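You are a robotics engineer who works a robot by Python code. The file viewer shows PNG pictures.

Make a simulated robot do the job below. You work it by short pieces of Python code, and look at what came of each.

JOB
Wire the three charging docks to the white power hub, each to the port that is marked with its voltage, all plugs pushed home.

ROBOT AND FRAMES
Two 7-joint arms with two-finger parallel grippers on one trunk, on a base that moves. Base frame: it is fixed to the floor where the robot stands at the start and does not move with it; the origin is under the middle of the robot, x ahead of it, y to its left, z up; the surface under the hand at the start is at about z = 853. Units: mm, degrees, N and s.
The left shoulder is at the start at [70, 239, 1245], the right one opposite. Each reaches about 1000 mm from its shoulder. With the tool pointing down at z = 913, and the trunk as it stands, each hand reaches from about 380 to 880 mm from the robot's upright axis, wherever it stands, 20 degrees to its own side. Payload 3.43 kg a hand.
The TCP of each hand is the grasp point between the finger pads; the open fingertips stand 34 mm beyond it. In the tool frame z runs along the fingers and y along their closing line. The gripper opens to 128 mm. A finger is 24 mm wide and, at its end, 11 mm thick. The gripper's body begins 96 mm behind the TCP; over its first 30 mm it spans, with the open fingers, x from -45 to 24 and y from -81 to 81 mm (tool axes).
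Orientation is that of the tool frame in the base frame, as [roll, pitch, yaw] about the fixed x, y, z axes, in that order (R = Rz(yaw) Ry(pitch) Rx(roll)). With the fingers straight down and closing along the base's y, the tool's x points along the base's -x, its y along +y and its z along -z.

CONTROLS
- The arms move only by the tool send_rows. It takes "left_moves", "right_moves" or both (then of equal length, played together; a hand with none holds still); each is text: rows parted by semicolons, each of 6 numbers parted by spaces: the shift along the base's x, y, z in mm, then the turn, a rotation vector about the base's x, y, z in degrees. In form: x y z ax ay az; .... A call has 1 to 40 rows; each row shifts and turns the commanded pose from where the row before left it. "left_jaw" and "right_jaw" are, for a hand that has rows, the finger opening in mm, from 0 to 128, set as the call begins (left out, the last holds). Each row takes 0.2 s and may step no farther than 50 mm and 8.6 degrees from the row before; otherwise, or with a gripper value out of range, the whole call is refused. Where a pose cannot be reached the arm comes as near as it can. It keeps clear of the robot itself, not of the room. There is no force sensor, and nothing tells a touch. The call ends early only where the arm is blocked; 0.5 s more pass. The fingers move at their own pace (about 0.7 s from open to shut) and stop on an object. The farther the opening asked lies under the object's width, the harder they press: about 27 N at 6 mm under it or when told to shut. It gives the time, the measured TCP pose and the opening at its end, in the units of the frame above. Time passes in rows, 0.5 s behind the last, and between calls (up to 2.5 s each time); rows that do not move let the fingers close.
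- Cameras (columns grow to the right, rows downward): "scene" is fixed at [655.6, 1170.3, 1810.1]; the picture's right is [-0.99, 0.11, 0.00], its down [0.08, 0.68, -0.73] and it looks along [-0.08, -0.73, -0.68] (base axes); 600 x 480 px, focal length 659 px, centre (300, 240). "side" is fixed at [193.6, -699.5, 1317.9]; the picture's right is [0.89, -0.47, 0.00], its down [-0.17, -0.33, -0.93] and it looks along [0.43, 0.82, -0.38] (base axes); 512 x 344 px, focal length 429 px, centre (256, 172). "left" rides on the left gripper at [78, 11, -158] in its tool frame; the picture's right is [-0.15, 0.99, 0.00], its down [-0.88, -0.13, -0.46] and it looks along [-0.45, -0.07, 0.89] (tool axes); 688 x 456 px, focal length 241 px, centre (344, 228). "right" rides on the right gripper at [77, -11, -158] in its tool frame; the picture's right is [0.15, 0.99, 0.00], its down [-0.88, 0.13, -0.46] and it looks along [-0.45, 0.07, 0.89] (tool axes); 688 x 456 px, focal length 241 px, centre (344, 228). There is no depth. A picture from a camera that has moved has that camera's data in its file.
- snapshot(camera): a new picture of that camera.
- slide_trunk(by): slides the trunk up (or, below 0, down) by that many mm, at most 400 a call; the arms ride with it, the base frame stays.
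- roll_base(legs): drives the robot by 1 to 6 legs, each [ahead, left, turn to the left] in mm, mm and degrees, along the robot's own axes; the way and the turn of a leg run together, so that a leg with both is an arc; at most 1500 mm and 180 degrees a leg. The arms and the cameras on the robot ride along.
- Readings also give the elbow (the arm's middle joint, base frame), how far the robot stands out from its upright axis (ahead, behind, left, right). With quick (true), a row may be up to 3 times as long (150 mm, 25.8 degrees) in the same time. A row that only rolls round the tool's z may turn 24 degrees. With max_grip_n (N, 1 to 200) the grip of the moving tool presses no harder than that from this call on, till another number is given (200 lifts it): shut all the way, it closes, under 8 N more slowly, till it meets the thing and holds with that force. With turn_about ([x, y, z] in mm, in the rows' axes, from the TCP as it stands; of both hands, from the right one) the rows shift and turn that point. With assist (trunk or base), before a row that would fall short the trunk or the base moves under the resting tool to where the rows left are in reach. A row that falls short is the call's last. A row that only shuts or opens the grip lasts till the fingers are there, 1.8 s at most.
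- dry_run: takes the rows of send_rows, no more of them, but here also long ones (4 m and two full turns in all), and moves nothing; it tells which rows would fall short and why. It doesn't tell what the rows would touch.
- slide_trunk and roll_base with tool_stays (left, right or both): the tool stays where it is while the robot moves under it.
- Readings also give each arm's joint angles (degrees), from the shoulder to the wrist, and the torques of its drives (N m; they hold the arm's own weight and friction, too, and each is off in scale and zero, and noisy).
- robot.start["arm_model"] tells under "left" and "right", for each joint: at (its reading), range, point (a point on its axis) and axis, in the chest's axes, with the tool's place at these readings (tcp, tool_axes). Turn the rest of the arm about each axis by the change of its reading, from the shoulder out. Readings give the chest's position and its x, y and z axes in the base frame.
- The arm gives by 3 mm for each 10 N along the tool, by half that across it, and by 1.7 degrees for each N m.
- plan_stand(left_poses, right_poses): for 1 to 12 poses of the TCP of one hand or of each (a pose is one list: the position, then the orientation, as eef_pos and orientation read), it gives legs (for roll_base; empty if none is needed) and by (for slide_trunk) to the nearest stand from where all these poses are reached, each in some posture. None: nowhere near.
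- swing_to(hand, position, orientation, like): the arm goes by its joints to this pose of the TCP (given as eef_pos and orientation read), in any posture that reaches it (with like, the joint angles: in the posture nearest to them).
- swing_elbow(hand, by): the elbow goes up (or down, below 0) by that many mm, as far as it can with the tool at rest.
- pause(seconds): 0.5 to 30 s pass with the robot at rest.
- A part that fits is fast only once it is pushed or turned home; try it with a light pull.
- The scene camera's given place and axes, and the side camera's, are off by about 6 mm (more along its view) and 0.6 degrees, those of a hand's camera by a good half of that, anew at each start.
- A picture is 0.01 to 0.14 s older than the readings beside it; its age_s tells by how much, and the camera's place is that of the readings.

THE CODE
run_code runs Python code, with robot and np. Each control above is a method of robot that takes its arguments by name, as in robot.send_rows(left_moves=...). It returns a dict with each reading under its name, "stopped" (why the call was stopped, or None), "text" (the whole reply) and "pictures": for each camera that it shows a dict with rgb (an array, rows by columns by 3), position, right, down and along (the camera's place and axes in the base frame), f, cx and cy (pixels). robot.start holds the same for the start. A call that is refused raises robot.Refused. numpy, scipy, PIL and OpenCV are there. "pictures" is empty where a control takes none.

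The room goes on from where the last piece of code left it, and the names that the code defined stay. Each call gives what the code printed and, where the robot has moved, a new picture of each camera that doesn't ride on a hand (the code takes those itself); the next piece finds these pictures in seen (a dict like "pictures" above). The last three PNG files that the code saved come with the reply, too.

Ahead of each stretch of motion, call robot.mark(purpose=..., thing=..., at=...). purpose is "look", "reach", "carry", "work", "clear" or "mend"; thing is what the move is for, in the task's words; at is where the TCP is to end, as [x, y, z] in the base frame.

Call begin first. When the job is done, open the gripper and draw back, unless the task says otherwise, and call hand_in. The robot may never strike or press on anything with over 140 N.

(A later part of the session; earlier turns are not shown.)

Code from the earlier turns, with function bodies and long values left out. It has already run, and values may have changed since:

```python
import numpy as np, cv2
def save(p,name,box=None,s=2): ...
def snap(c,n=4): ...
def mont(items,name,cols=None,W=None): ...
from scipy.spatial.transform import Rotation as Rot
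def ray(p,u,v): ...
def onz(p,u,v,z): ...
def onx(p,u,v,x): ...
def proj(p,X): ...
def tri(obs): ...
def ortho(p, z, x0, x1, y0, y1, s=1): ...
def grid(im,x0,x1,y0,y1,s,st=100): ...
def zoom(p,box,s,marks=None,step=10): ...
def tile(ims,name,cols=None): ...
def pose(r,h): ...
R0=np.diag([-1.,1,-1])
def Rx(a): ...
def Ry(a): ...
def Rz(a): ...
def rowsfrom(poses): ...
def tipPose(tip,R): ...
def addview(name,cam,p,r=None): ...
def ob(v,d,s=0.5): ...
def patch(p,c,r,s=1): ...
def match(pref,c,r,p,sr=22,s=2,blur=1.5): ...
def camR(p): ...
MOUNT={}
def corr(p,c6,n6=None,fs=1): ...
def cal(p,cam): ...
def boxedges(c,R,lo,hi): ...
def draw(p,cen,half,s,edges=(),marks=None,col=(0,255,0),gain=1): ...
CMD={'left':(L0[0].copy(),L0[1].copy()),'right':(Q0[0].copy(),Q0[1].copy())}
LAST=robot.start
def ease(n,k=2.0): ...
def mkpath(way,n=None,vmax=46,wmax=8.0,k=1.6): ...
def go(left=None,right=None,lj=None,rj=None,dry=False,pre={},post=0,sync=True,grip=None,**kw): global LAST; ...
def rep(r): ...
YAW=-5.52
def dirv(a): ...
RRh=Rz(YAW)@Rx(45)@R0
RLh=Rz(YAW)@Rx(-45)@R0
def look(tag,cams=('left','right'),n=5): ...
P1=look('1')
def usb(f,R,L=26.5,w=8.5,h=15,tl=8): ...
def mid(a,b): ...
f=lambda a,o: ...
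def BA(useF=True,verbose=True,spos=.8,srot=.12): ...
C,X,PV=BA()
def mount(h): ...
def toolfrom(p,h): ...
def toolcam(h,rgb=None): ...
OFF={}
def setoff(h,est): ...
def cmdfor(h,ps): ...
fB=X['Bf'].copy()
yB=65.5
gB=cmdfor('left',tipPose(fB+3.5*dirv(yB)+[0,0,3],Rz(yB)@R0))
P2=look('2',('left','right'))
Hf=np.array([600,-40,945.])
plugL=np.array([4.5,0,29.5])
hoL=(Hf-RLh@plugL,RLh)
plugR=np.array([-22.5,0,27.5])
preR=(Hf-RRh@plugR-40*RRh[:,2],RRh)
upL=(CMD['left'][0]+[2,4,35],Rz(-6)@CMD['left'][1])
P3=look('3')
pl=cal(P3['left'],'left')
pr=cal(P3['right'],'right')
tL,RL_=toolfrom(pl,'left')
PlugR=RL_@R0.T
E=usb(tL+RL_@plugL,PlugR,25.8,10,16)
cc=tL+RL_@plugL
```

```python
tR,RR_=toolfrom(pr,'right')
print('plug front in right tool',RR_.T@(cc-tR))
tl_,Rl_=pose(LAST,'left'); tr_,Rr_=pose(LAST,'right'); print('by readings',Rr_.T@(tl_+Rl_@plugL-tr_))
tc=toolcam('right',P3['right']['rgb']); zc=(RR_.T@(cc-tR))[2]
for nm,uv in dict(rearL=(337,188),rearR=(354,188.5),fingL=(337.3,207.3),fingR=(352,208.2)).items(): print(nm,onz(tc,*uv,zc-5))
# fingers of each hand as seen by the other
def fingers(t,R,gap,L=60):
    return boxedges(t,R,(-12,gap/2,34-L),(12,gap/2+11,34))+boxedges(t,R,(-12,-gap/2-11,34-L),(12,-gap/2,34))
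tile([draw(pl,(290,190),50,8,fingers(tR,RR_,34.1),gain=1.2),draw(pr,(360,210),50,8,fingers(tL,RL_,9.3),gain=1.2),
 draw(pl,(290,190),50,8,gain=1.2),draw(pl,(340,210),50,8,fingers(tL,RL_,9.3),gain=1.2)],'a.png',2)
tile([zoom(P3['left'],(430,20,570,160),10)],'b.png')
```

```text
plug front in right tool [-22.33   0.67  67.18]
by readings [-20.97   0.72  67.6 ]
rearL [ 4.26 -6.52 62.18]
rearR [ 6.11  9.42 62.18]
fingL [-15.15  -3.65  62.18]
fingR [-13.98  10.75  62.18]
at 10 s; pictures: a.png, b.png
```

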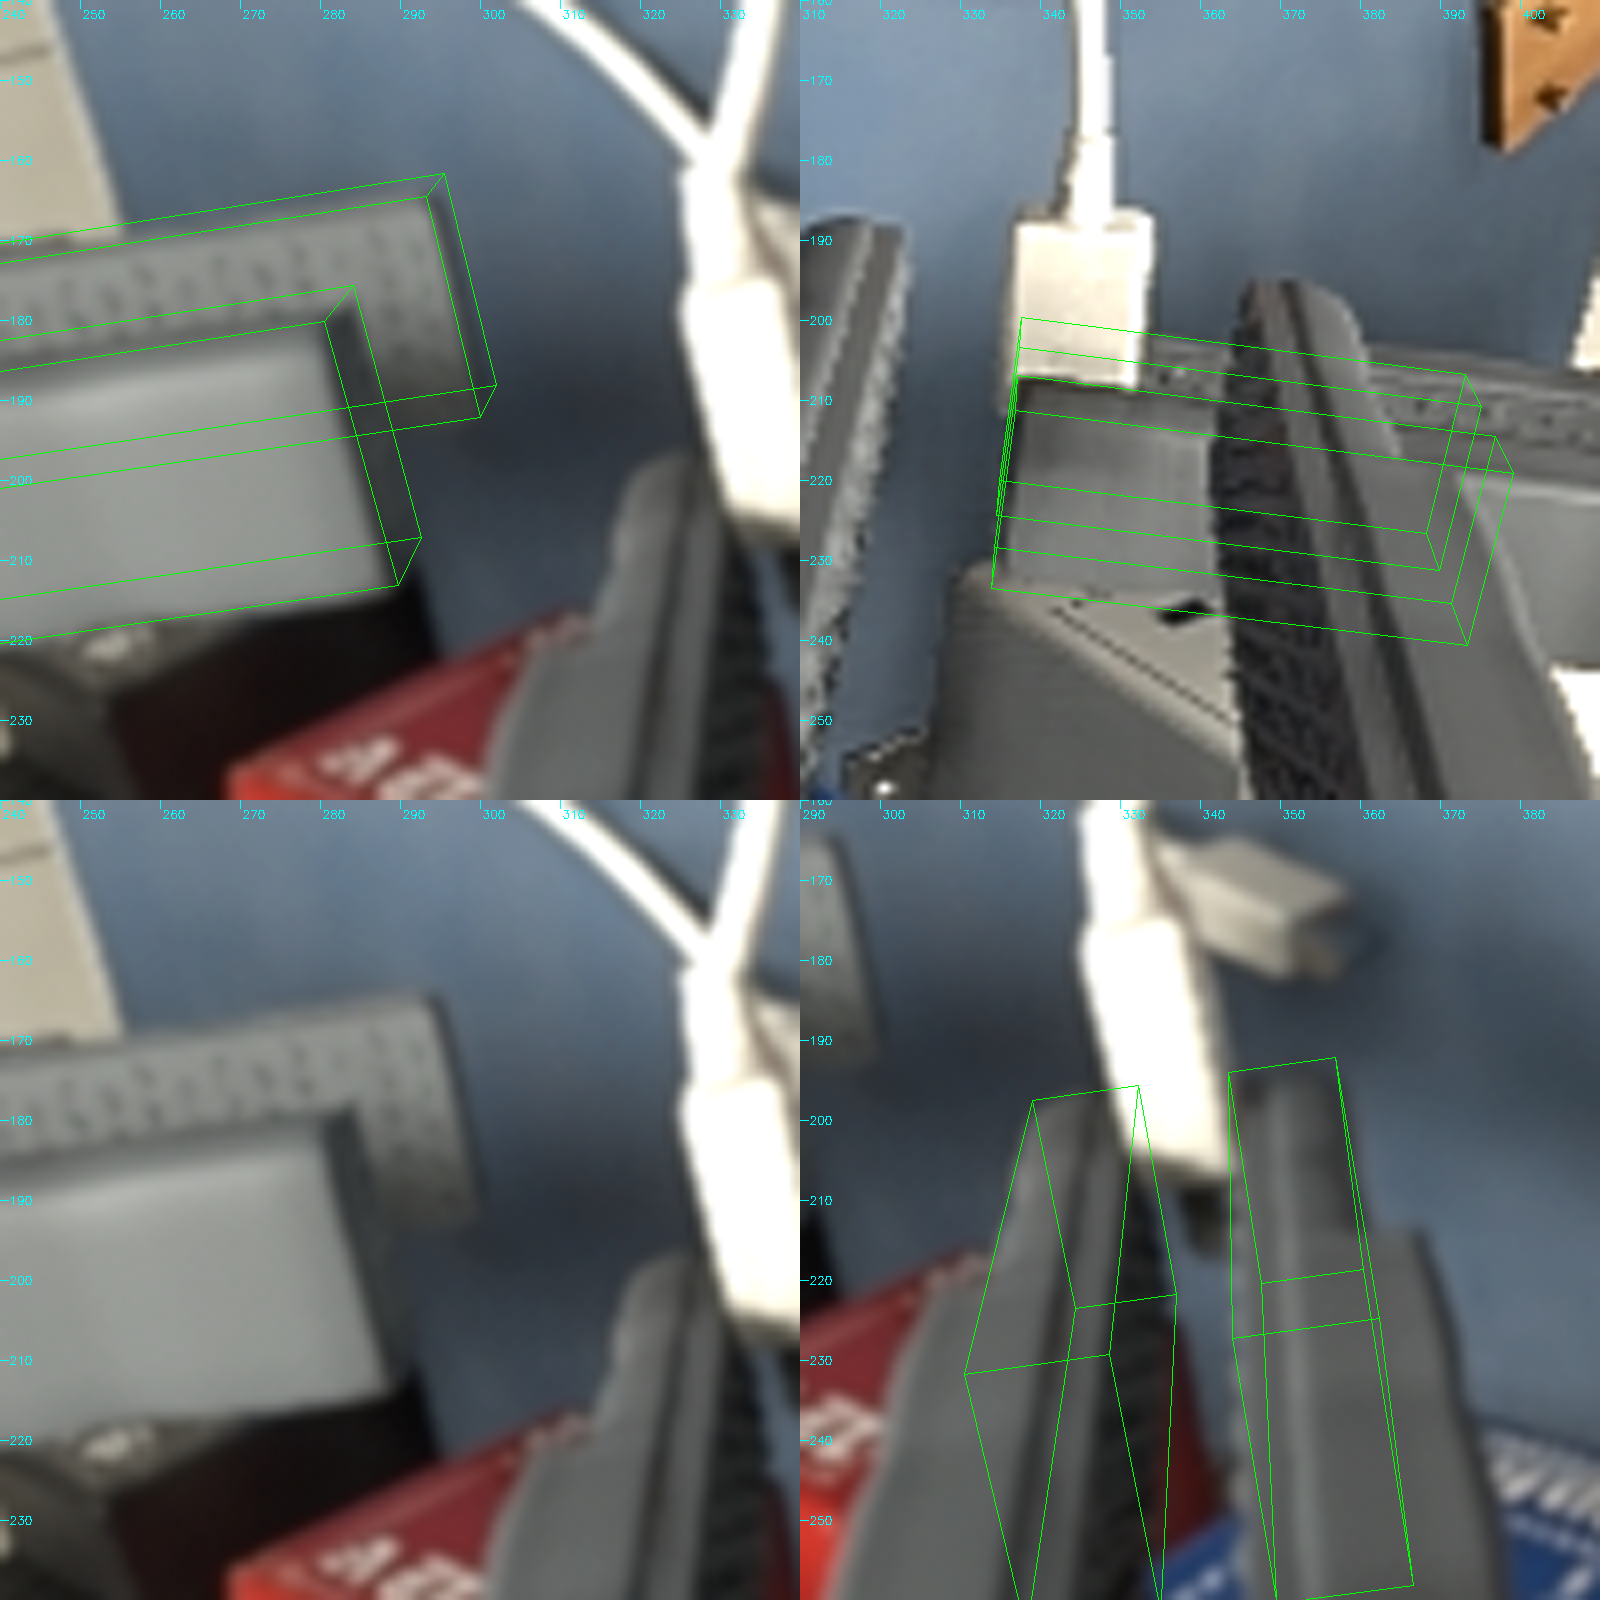

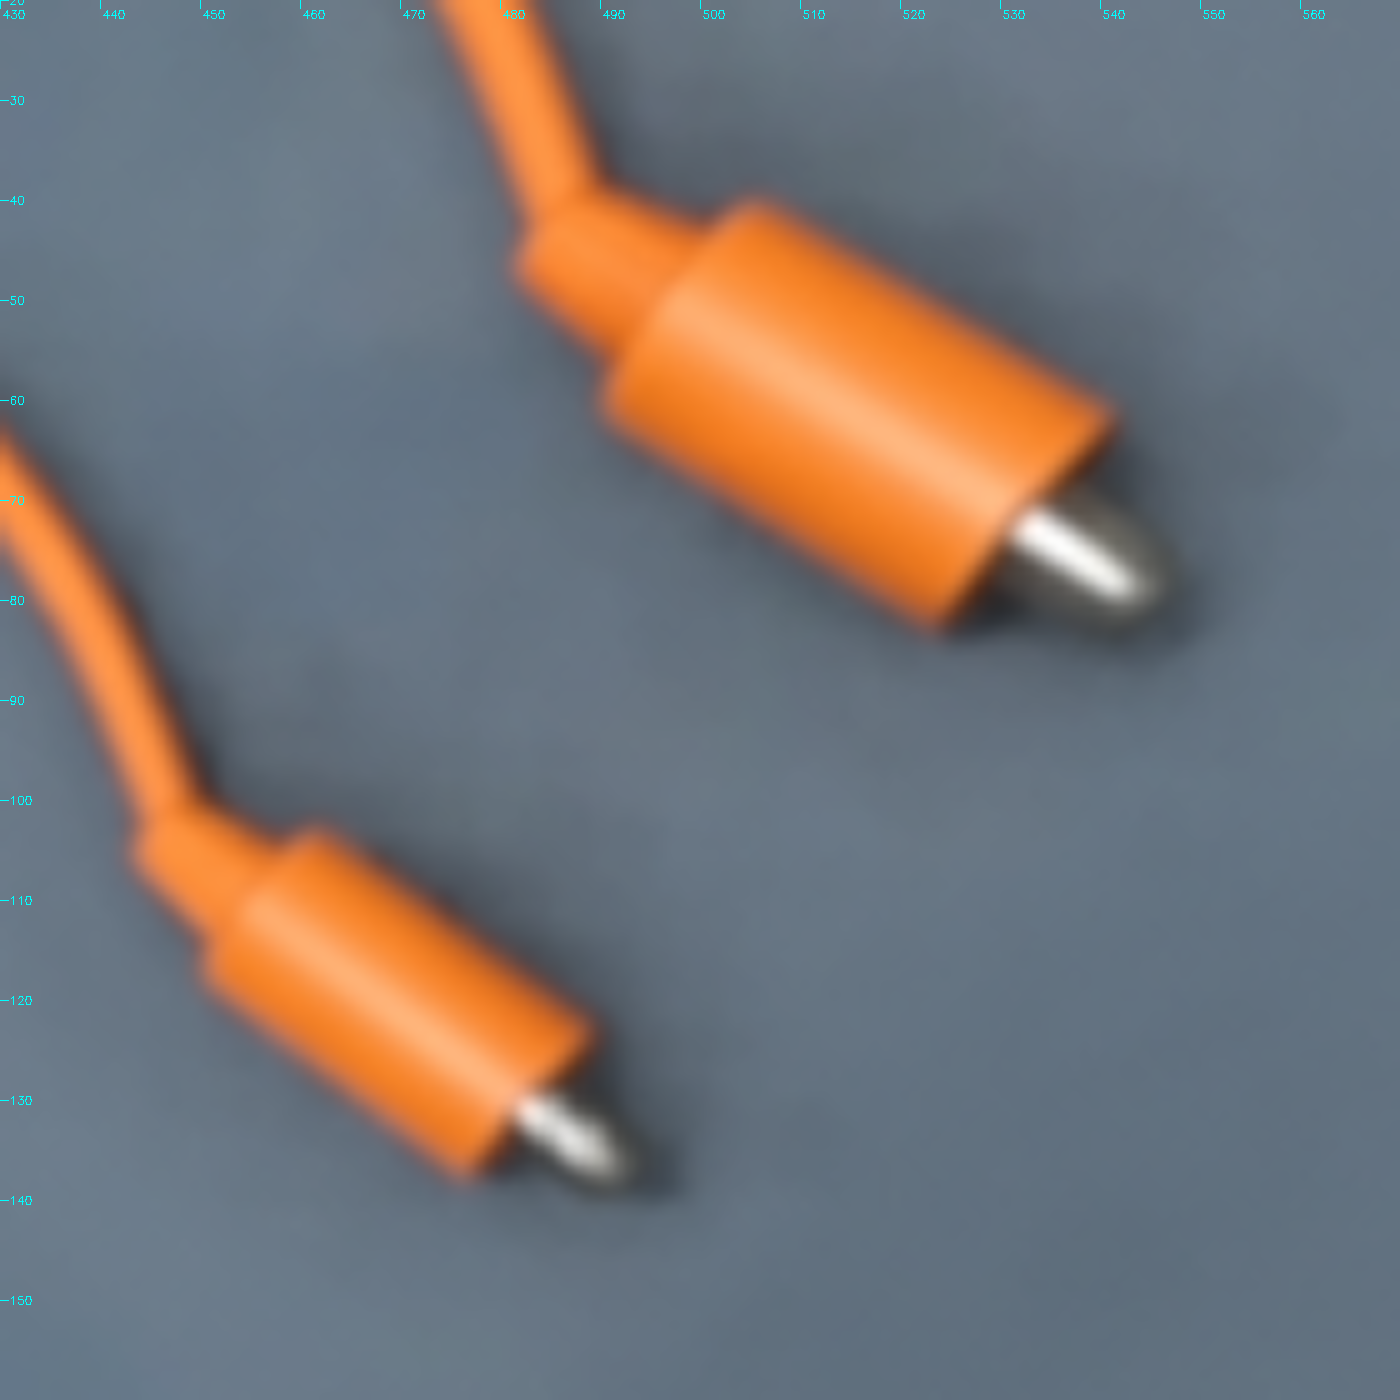

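```python
def relmove(h,d,rv=(0,0,0)):
    t,R=CMD[h]; return (t+R@np.array(d,float),R@Rot.from_rotvec(rv,degrees=True).as_matrix())
g=relmove('right',(0.2,2.0,39.8),(0,0,-5.5))
robot.mark(purpose='reach',thing='white lead, plug for the hub (taken over to turn it flat)',at=g[0].tolist())
r=go(right=[g],vmax=18,post=1)
P4=look('4')
pl=cal(P4['left'],'left'); pr=cal(P4['right'],'right')
tile([draw(pl,(335,195),45,9,gain=1.2),draw(pr,(345,205),45,9,gain=1.2)],'a.png',2)
```

```text
5 rows; t 11.0 stopped None
  left [606.  -18.1 965.1] err [-0.43 -0.79  1.58] [ 0.21 -0.16  0.13] gap 9.3 q [81.4, 31.9, -94.3, 96.6, 110.6, -44.6, 46.1]
  right [576.5 -55.2 963.7] err [-2.24 -1.88  0.03] [ 0.05 -0.09  0.06] gap 34.1 q [87.8, 43.2, -105.1, 109.6, -75.0, 33.0, -127.0]
left cam-implied tcp [604.89 -18.57 965.85] minus cmd [-1.54 -1.26  2.33] [ 0.2  -0.24  0.03]
right cam-implied tcp [574.43 -56.15 964.95] minus cmd [-4.31 -2.83  1.29] [ 0.08 -0.09  0.1 ]
at 11 s; pictures: scene, side, a.png
```

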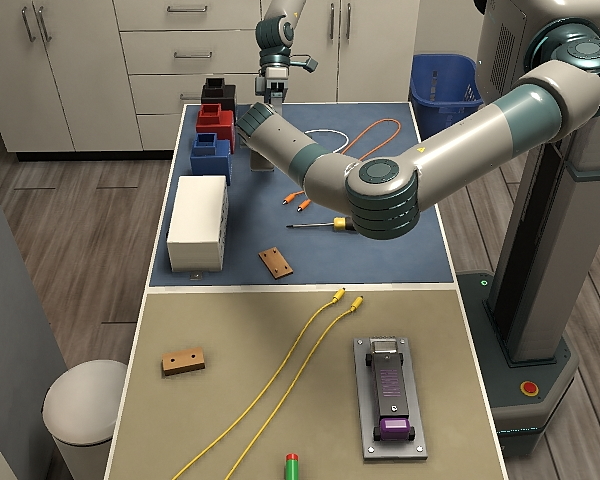

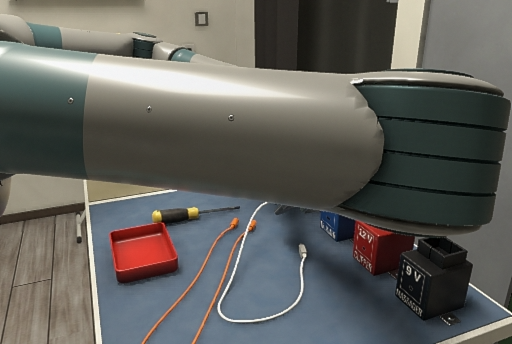

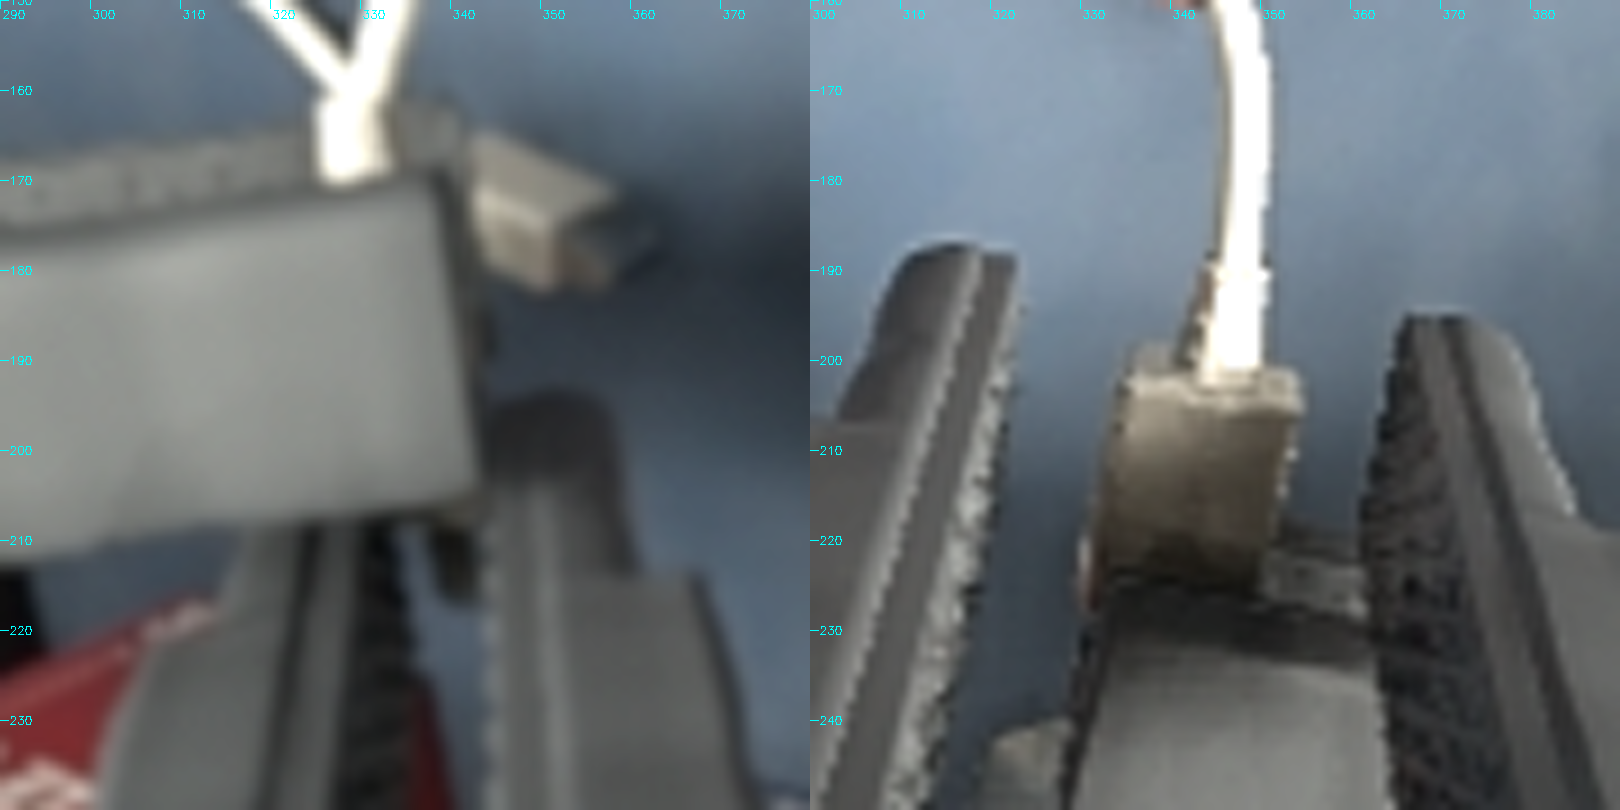

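```python
robot.mark(purpose='reach',thing='white lead, plug for the hub (taken over to turn it flat)',at=CMD['right'][0].tolist())
r=go(right=[],rj=0)
nrm=dirv(YAW); lat=dirv(YAW+90); UP=np.array([0,0,1.])
RI=Rz(YAW)@R0
OFF['right']=(np.array([-3.4,-2.2,1.3]),np.eye(3)); OFF['left']=(np.array([-.8,-1.2,2.2]),Rx(.2))
def preins(S,gap,tipx=29,pz=27.5): return (S-(tipx+gap)*nrm+pz*UP,RI)
pre=cmdfor('right',preins(X['S5'],10))
waitL=cmdfor('left',tipPose([622,150,950],Rz(YAW+12)@Rx(-58)@R0))
backL=relmove('left',(0,0,-45))
midR=(np.array([615,15,952.]),Rz(YAW)@Rx(20)@R0)
go(left=[backL,waitL],right=[midR,pre],pre={'right':3},dry=True)
q=toolcam('left'); print(proj(q,waitL[1].T@(X['S5']-waitL[0])),proj(q,[[12,-15,34],[12,15,34]]))
```

```text
1 rows; t 11.6 stopped None
  left [606.3 -17.6 965.1] err [-0.13 -0.29  1.58] [ 0.2  -0.26  0.23] gap 9.3 q [81.5, 32.0, -94.5, 96.7, 110.4, -44.4, 46.5]
  right [577.  -54.6 962.6] err [-1.74 -1.28 -1.07] [-0.04  0.11 -0.25] gap 16.4 q [87.9, 43.1, -105.1, 109.6, -75.0, 33.0, -126.7]
11 rows: every row is in reach
[343.81 219.05] [[319.84 197.41]
 [356.11 192.21]]
at 12 s; pictures: scene, side
```

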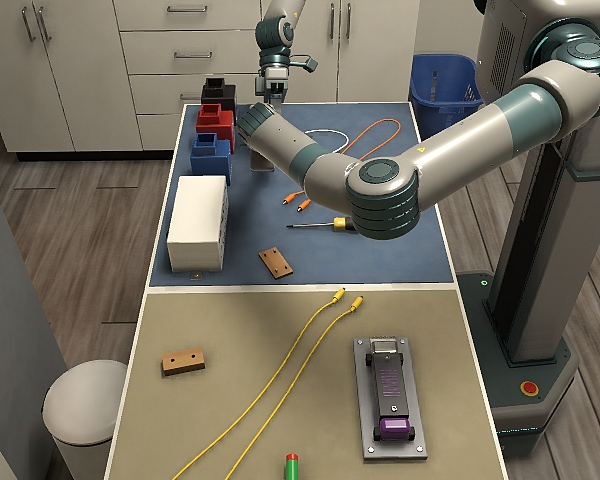

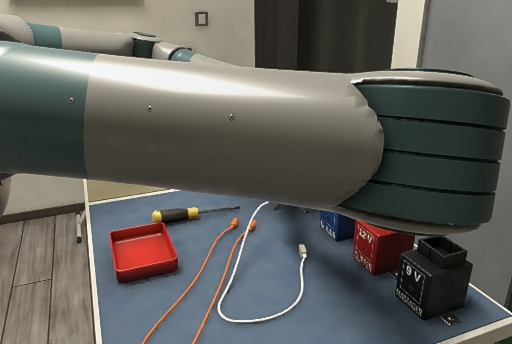

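```python
robot.mark(purpose='clear',thing='white lead, plug for the hub',at=CMD['left'][0].tolist())
r=go(left=[],lj=30)
P5=look('5',n=3)
robot.mark(purpose='carry',thing='white lead, plug to the 5 V port of the hub',at=pre[0].tolist())
r=go(left=[backL,waitL],right=[midR,pre],pre={'right':3},post=1)
P6=look('6')
pl=cal(P6['left'],'left'); pr=cal(P6['right'],'right')
mk=np.array([X[k] for k in('D5','D12','S5','S12','S3','S9')])
tile([draw(P5['left'],(335,200),40,10,gain=1.2),draw(P5['right'],(342,215),40,10,gain=1.2),draw(pl,X['S5']-15*nrm,40,10,marks=mk,gain=1.2),draw(pr,X['S5']-15*nrm,40,10,marks=mk,gain=1.2)],'a.png',2)
save(P6['left'],'l.png',s=1.5); save(P6['right'],'r.png',s=1.5)
```

```text
1 rows; t 12.2 stopped None
  left [605.2 -18.3 963.9] err [-1.23 -0.99  0.38] [ 0.19 -0.36  0.03] gap 29.7 q [81.3, 31.9, -94.3, 96.5, 110.7, -44.8, 45.8]
  right [577.  -54.3 962.7] err [-1.74 -0.98 -0.97] [-0.05  0.01  0.05] gap 16.1 q [87.8, 43.0, -105.0, 109.5, -74.9, 33.1, -127.0]
left cam-implied tcp [606.42 -16.6  964.62] minus cmd [-0.01  0.72  1.1 ] [ 0.38 -0.3  -0.11]
right cam-implied tcp [575.26 -53.69 964.5 ] minus cmd [-3.48 -0.36  0.84] [ 0.14 -0.04  0.14]
12 rows; t 15.7 stopped None
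  left [619.1 178.6 966.7] err [-0.45 -1.25  0.88] [ 0.22 -0.2  -0.18] gap 29.7 q [68.7, 55.4, -82.2, 97.2, 129.0, -45.3, 22.1]
  right [657.3  63.6 918.7] err [-3.16 -2.09 -0.35] [-0.19  0.12 -0.08] gap 16.1 q [96.6, 0.3, -116.7, 71.1, -74.3, 67.4, -108.2]
left cam-implied tcp [619.4  179.78 968.57] minus cmd [-0.14 -0.07  2.75] [ 0.35 -0.07 -0.12]
right cam-implied tcp [655.55  64.48 919.42] minus cmd [-4.91 -1.21  0.37] [-0.1   0.06  0.01]
at 16 s; pictures: scene, side, a.png, l.png, r.png
```

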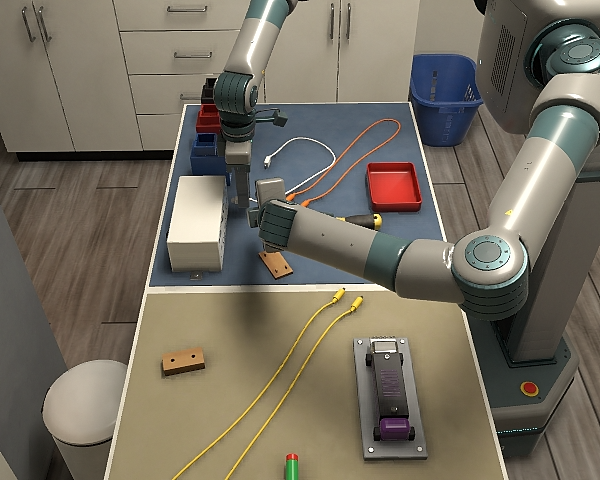

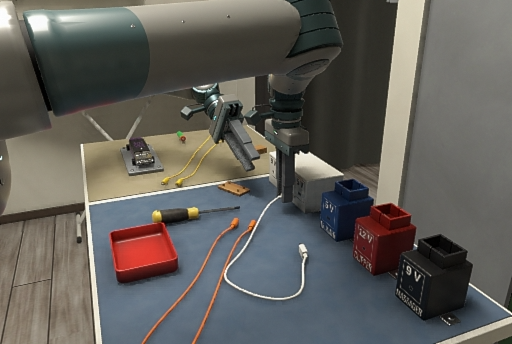

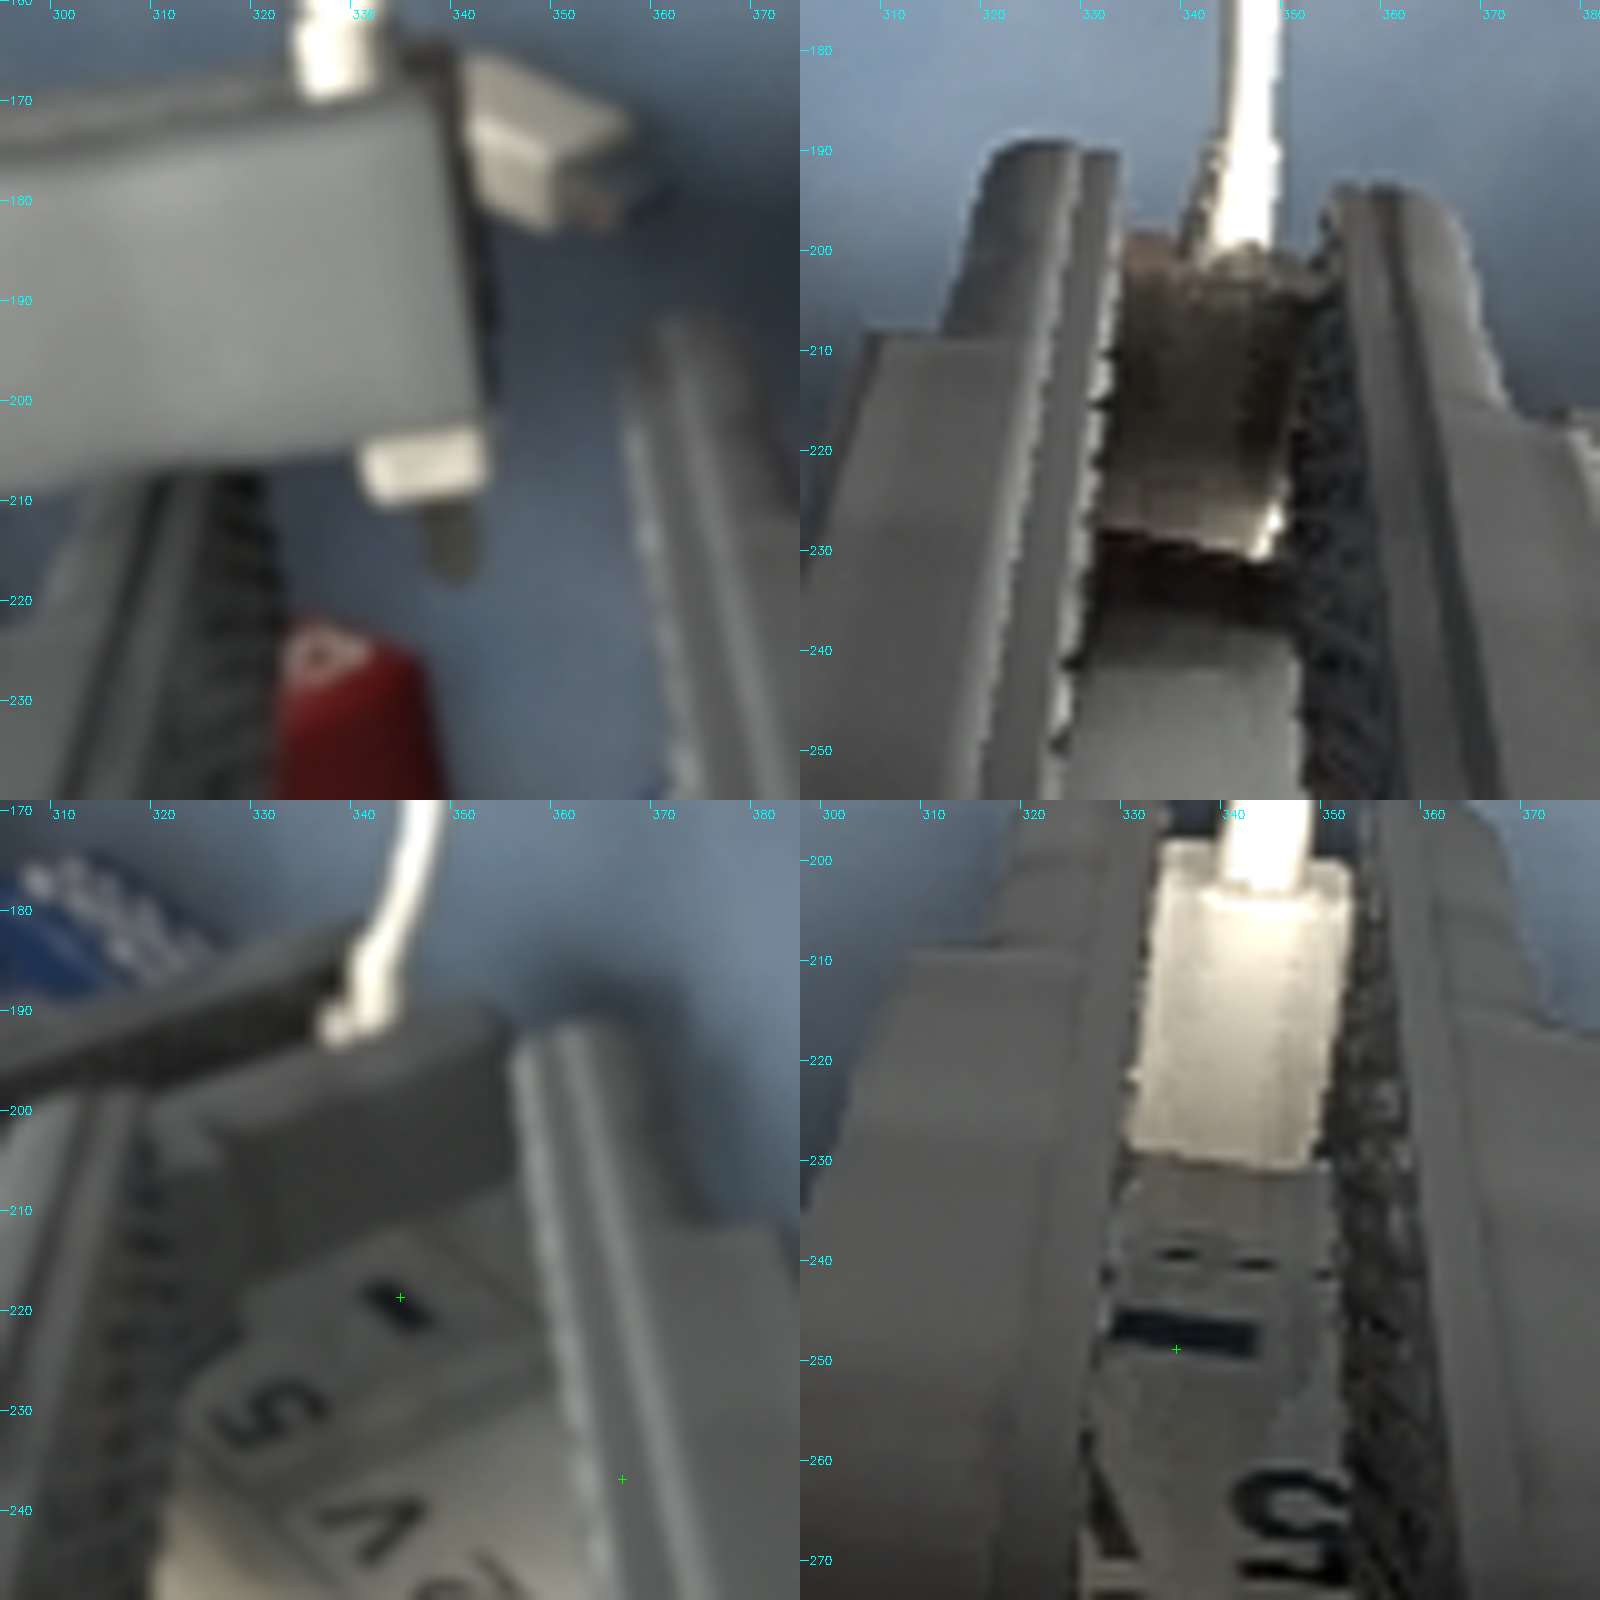

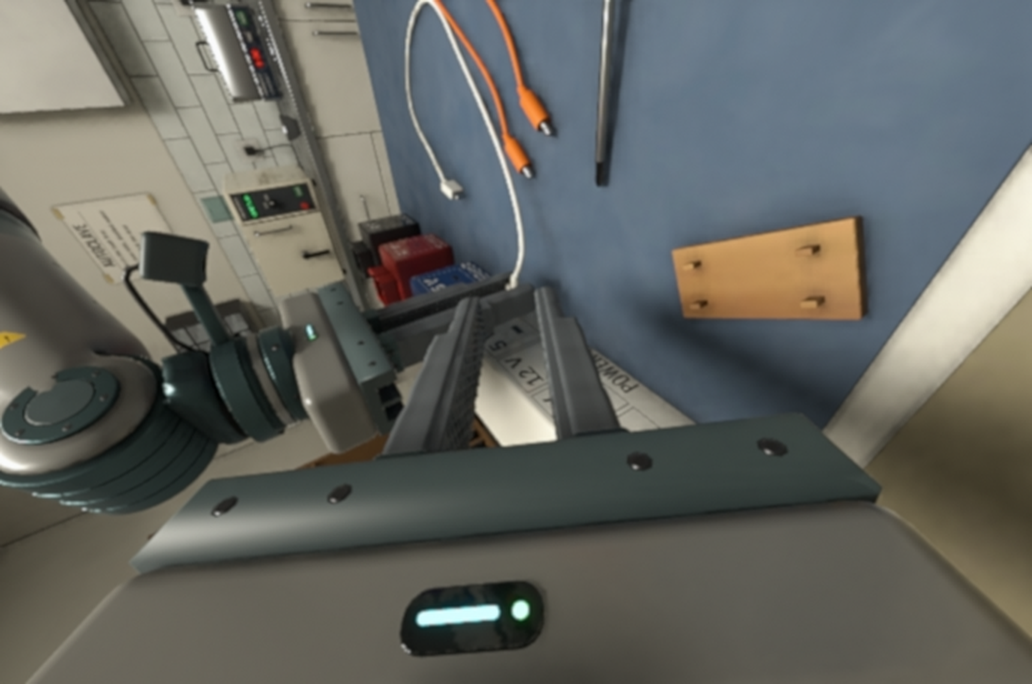

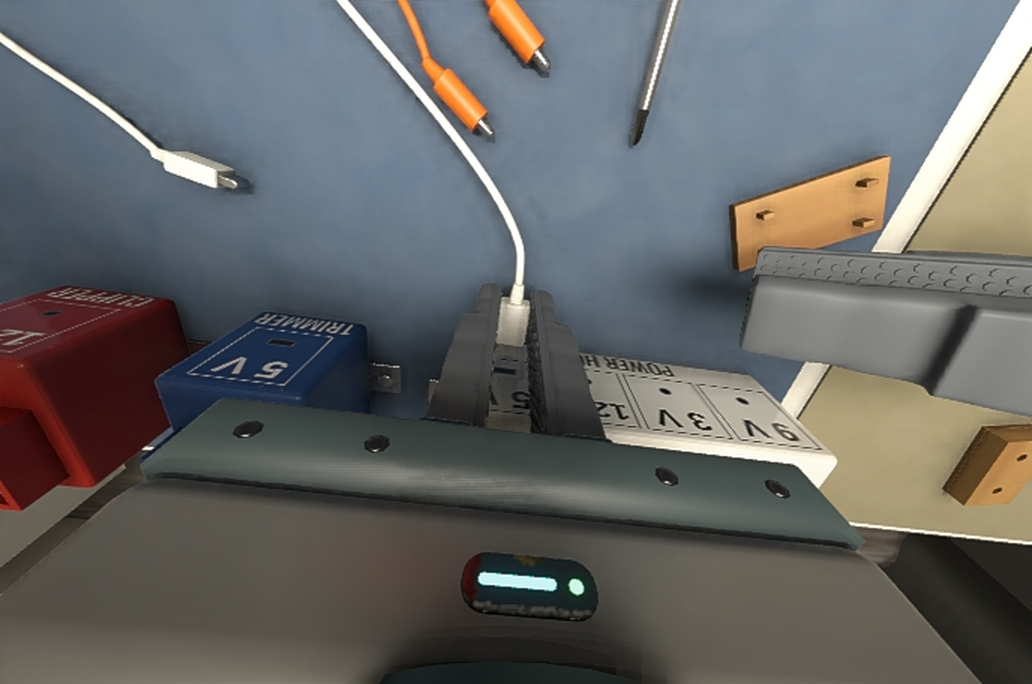

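```python
def face(p,S,w=30,h0=-42,h1=50,s=8,n_=None):
    # view of the socket face as seen from the front: left = +lat
    a=np.arange(w,-w,-1/s)-.5/s; z=np.arange(h1,h0,-1/s)-.5/s
    Z,A=np.meshgrid(z,a,indexing='ij'); Xw=S+A[...,None]*lat+Z[...,None]*UP
    uv=(proj(p,Xw)-.5).astype(np.float32)
    return cv2.remap(p['rgb'],uv[...,0],uv[...,1],cv2.INTER_CUBIC)
def cross(im,w=30,h1=50,s=8,gain=1.5):
    im=np.clip(im*float(gain),0,255).astype(np.uint8).copy(); cx,cy=int(w*s),int(h1*s)
    for a,b in(((cx-90,cy),(cx-60,cy)),((cx+60,cy),(cx+90,cy)),((cx,cy-70),(cx,cy-40)),((cx,cy+40),(cx,cy+70))): cv2.line(im,a,b,(0,255,0),1)
    return im
tile([cross(face(pr,X[k])) for k in('S9','S3','S5','D5','D12')]+[cross(face(pl,X['S5']))]+[cross(face(cal(P1['left'],'left'),X[k])) for k in('D5','D12')],'a.png',4)
tile([zoom(P6['right'],(385,225,565,325),9)],'b.png')
tile([zoom(P6['right'],(0,180,280,290),6)],'c.png')
```

```text
at 16 s; pictures: a.png, b.png, c.png
```

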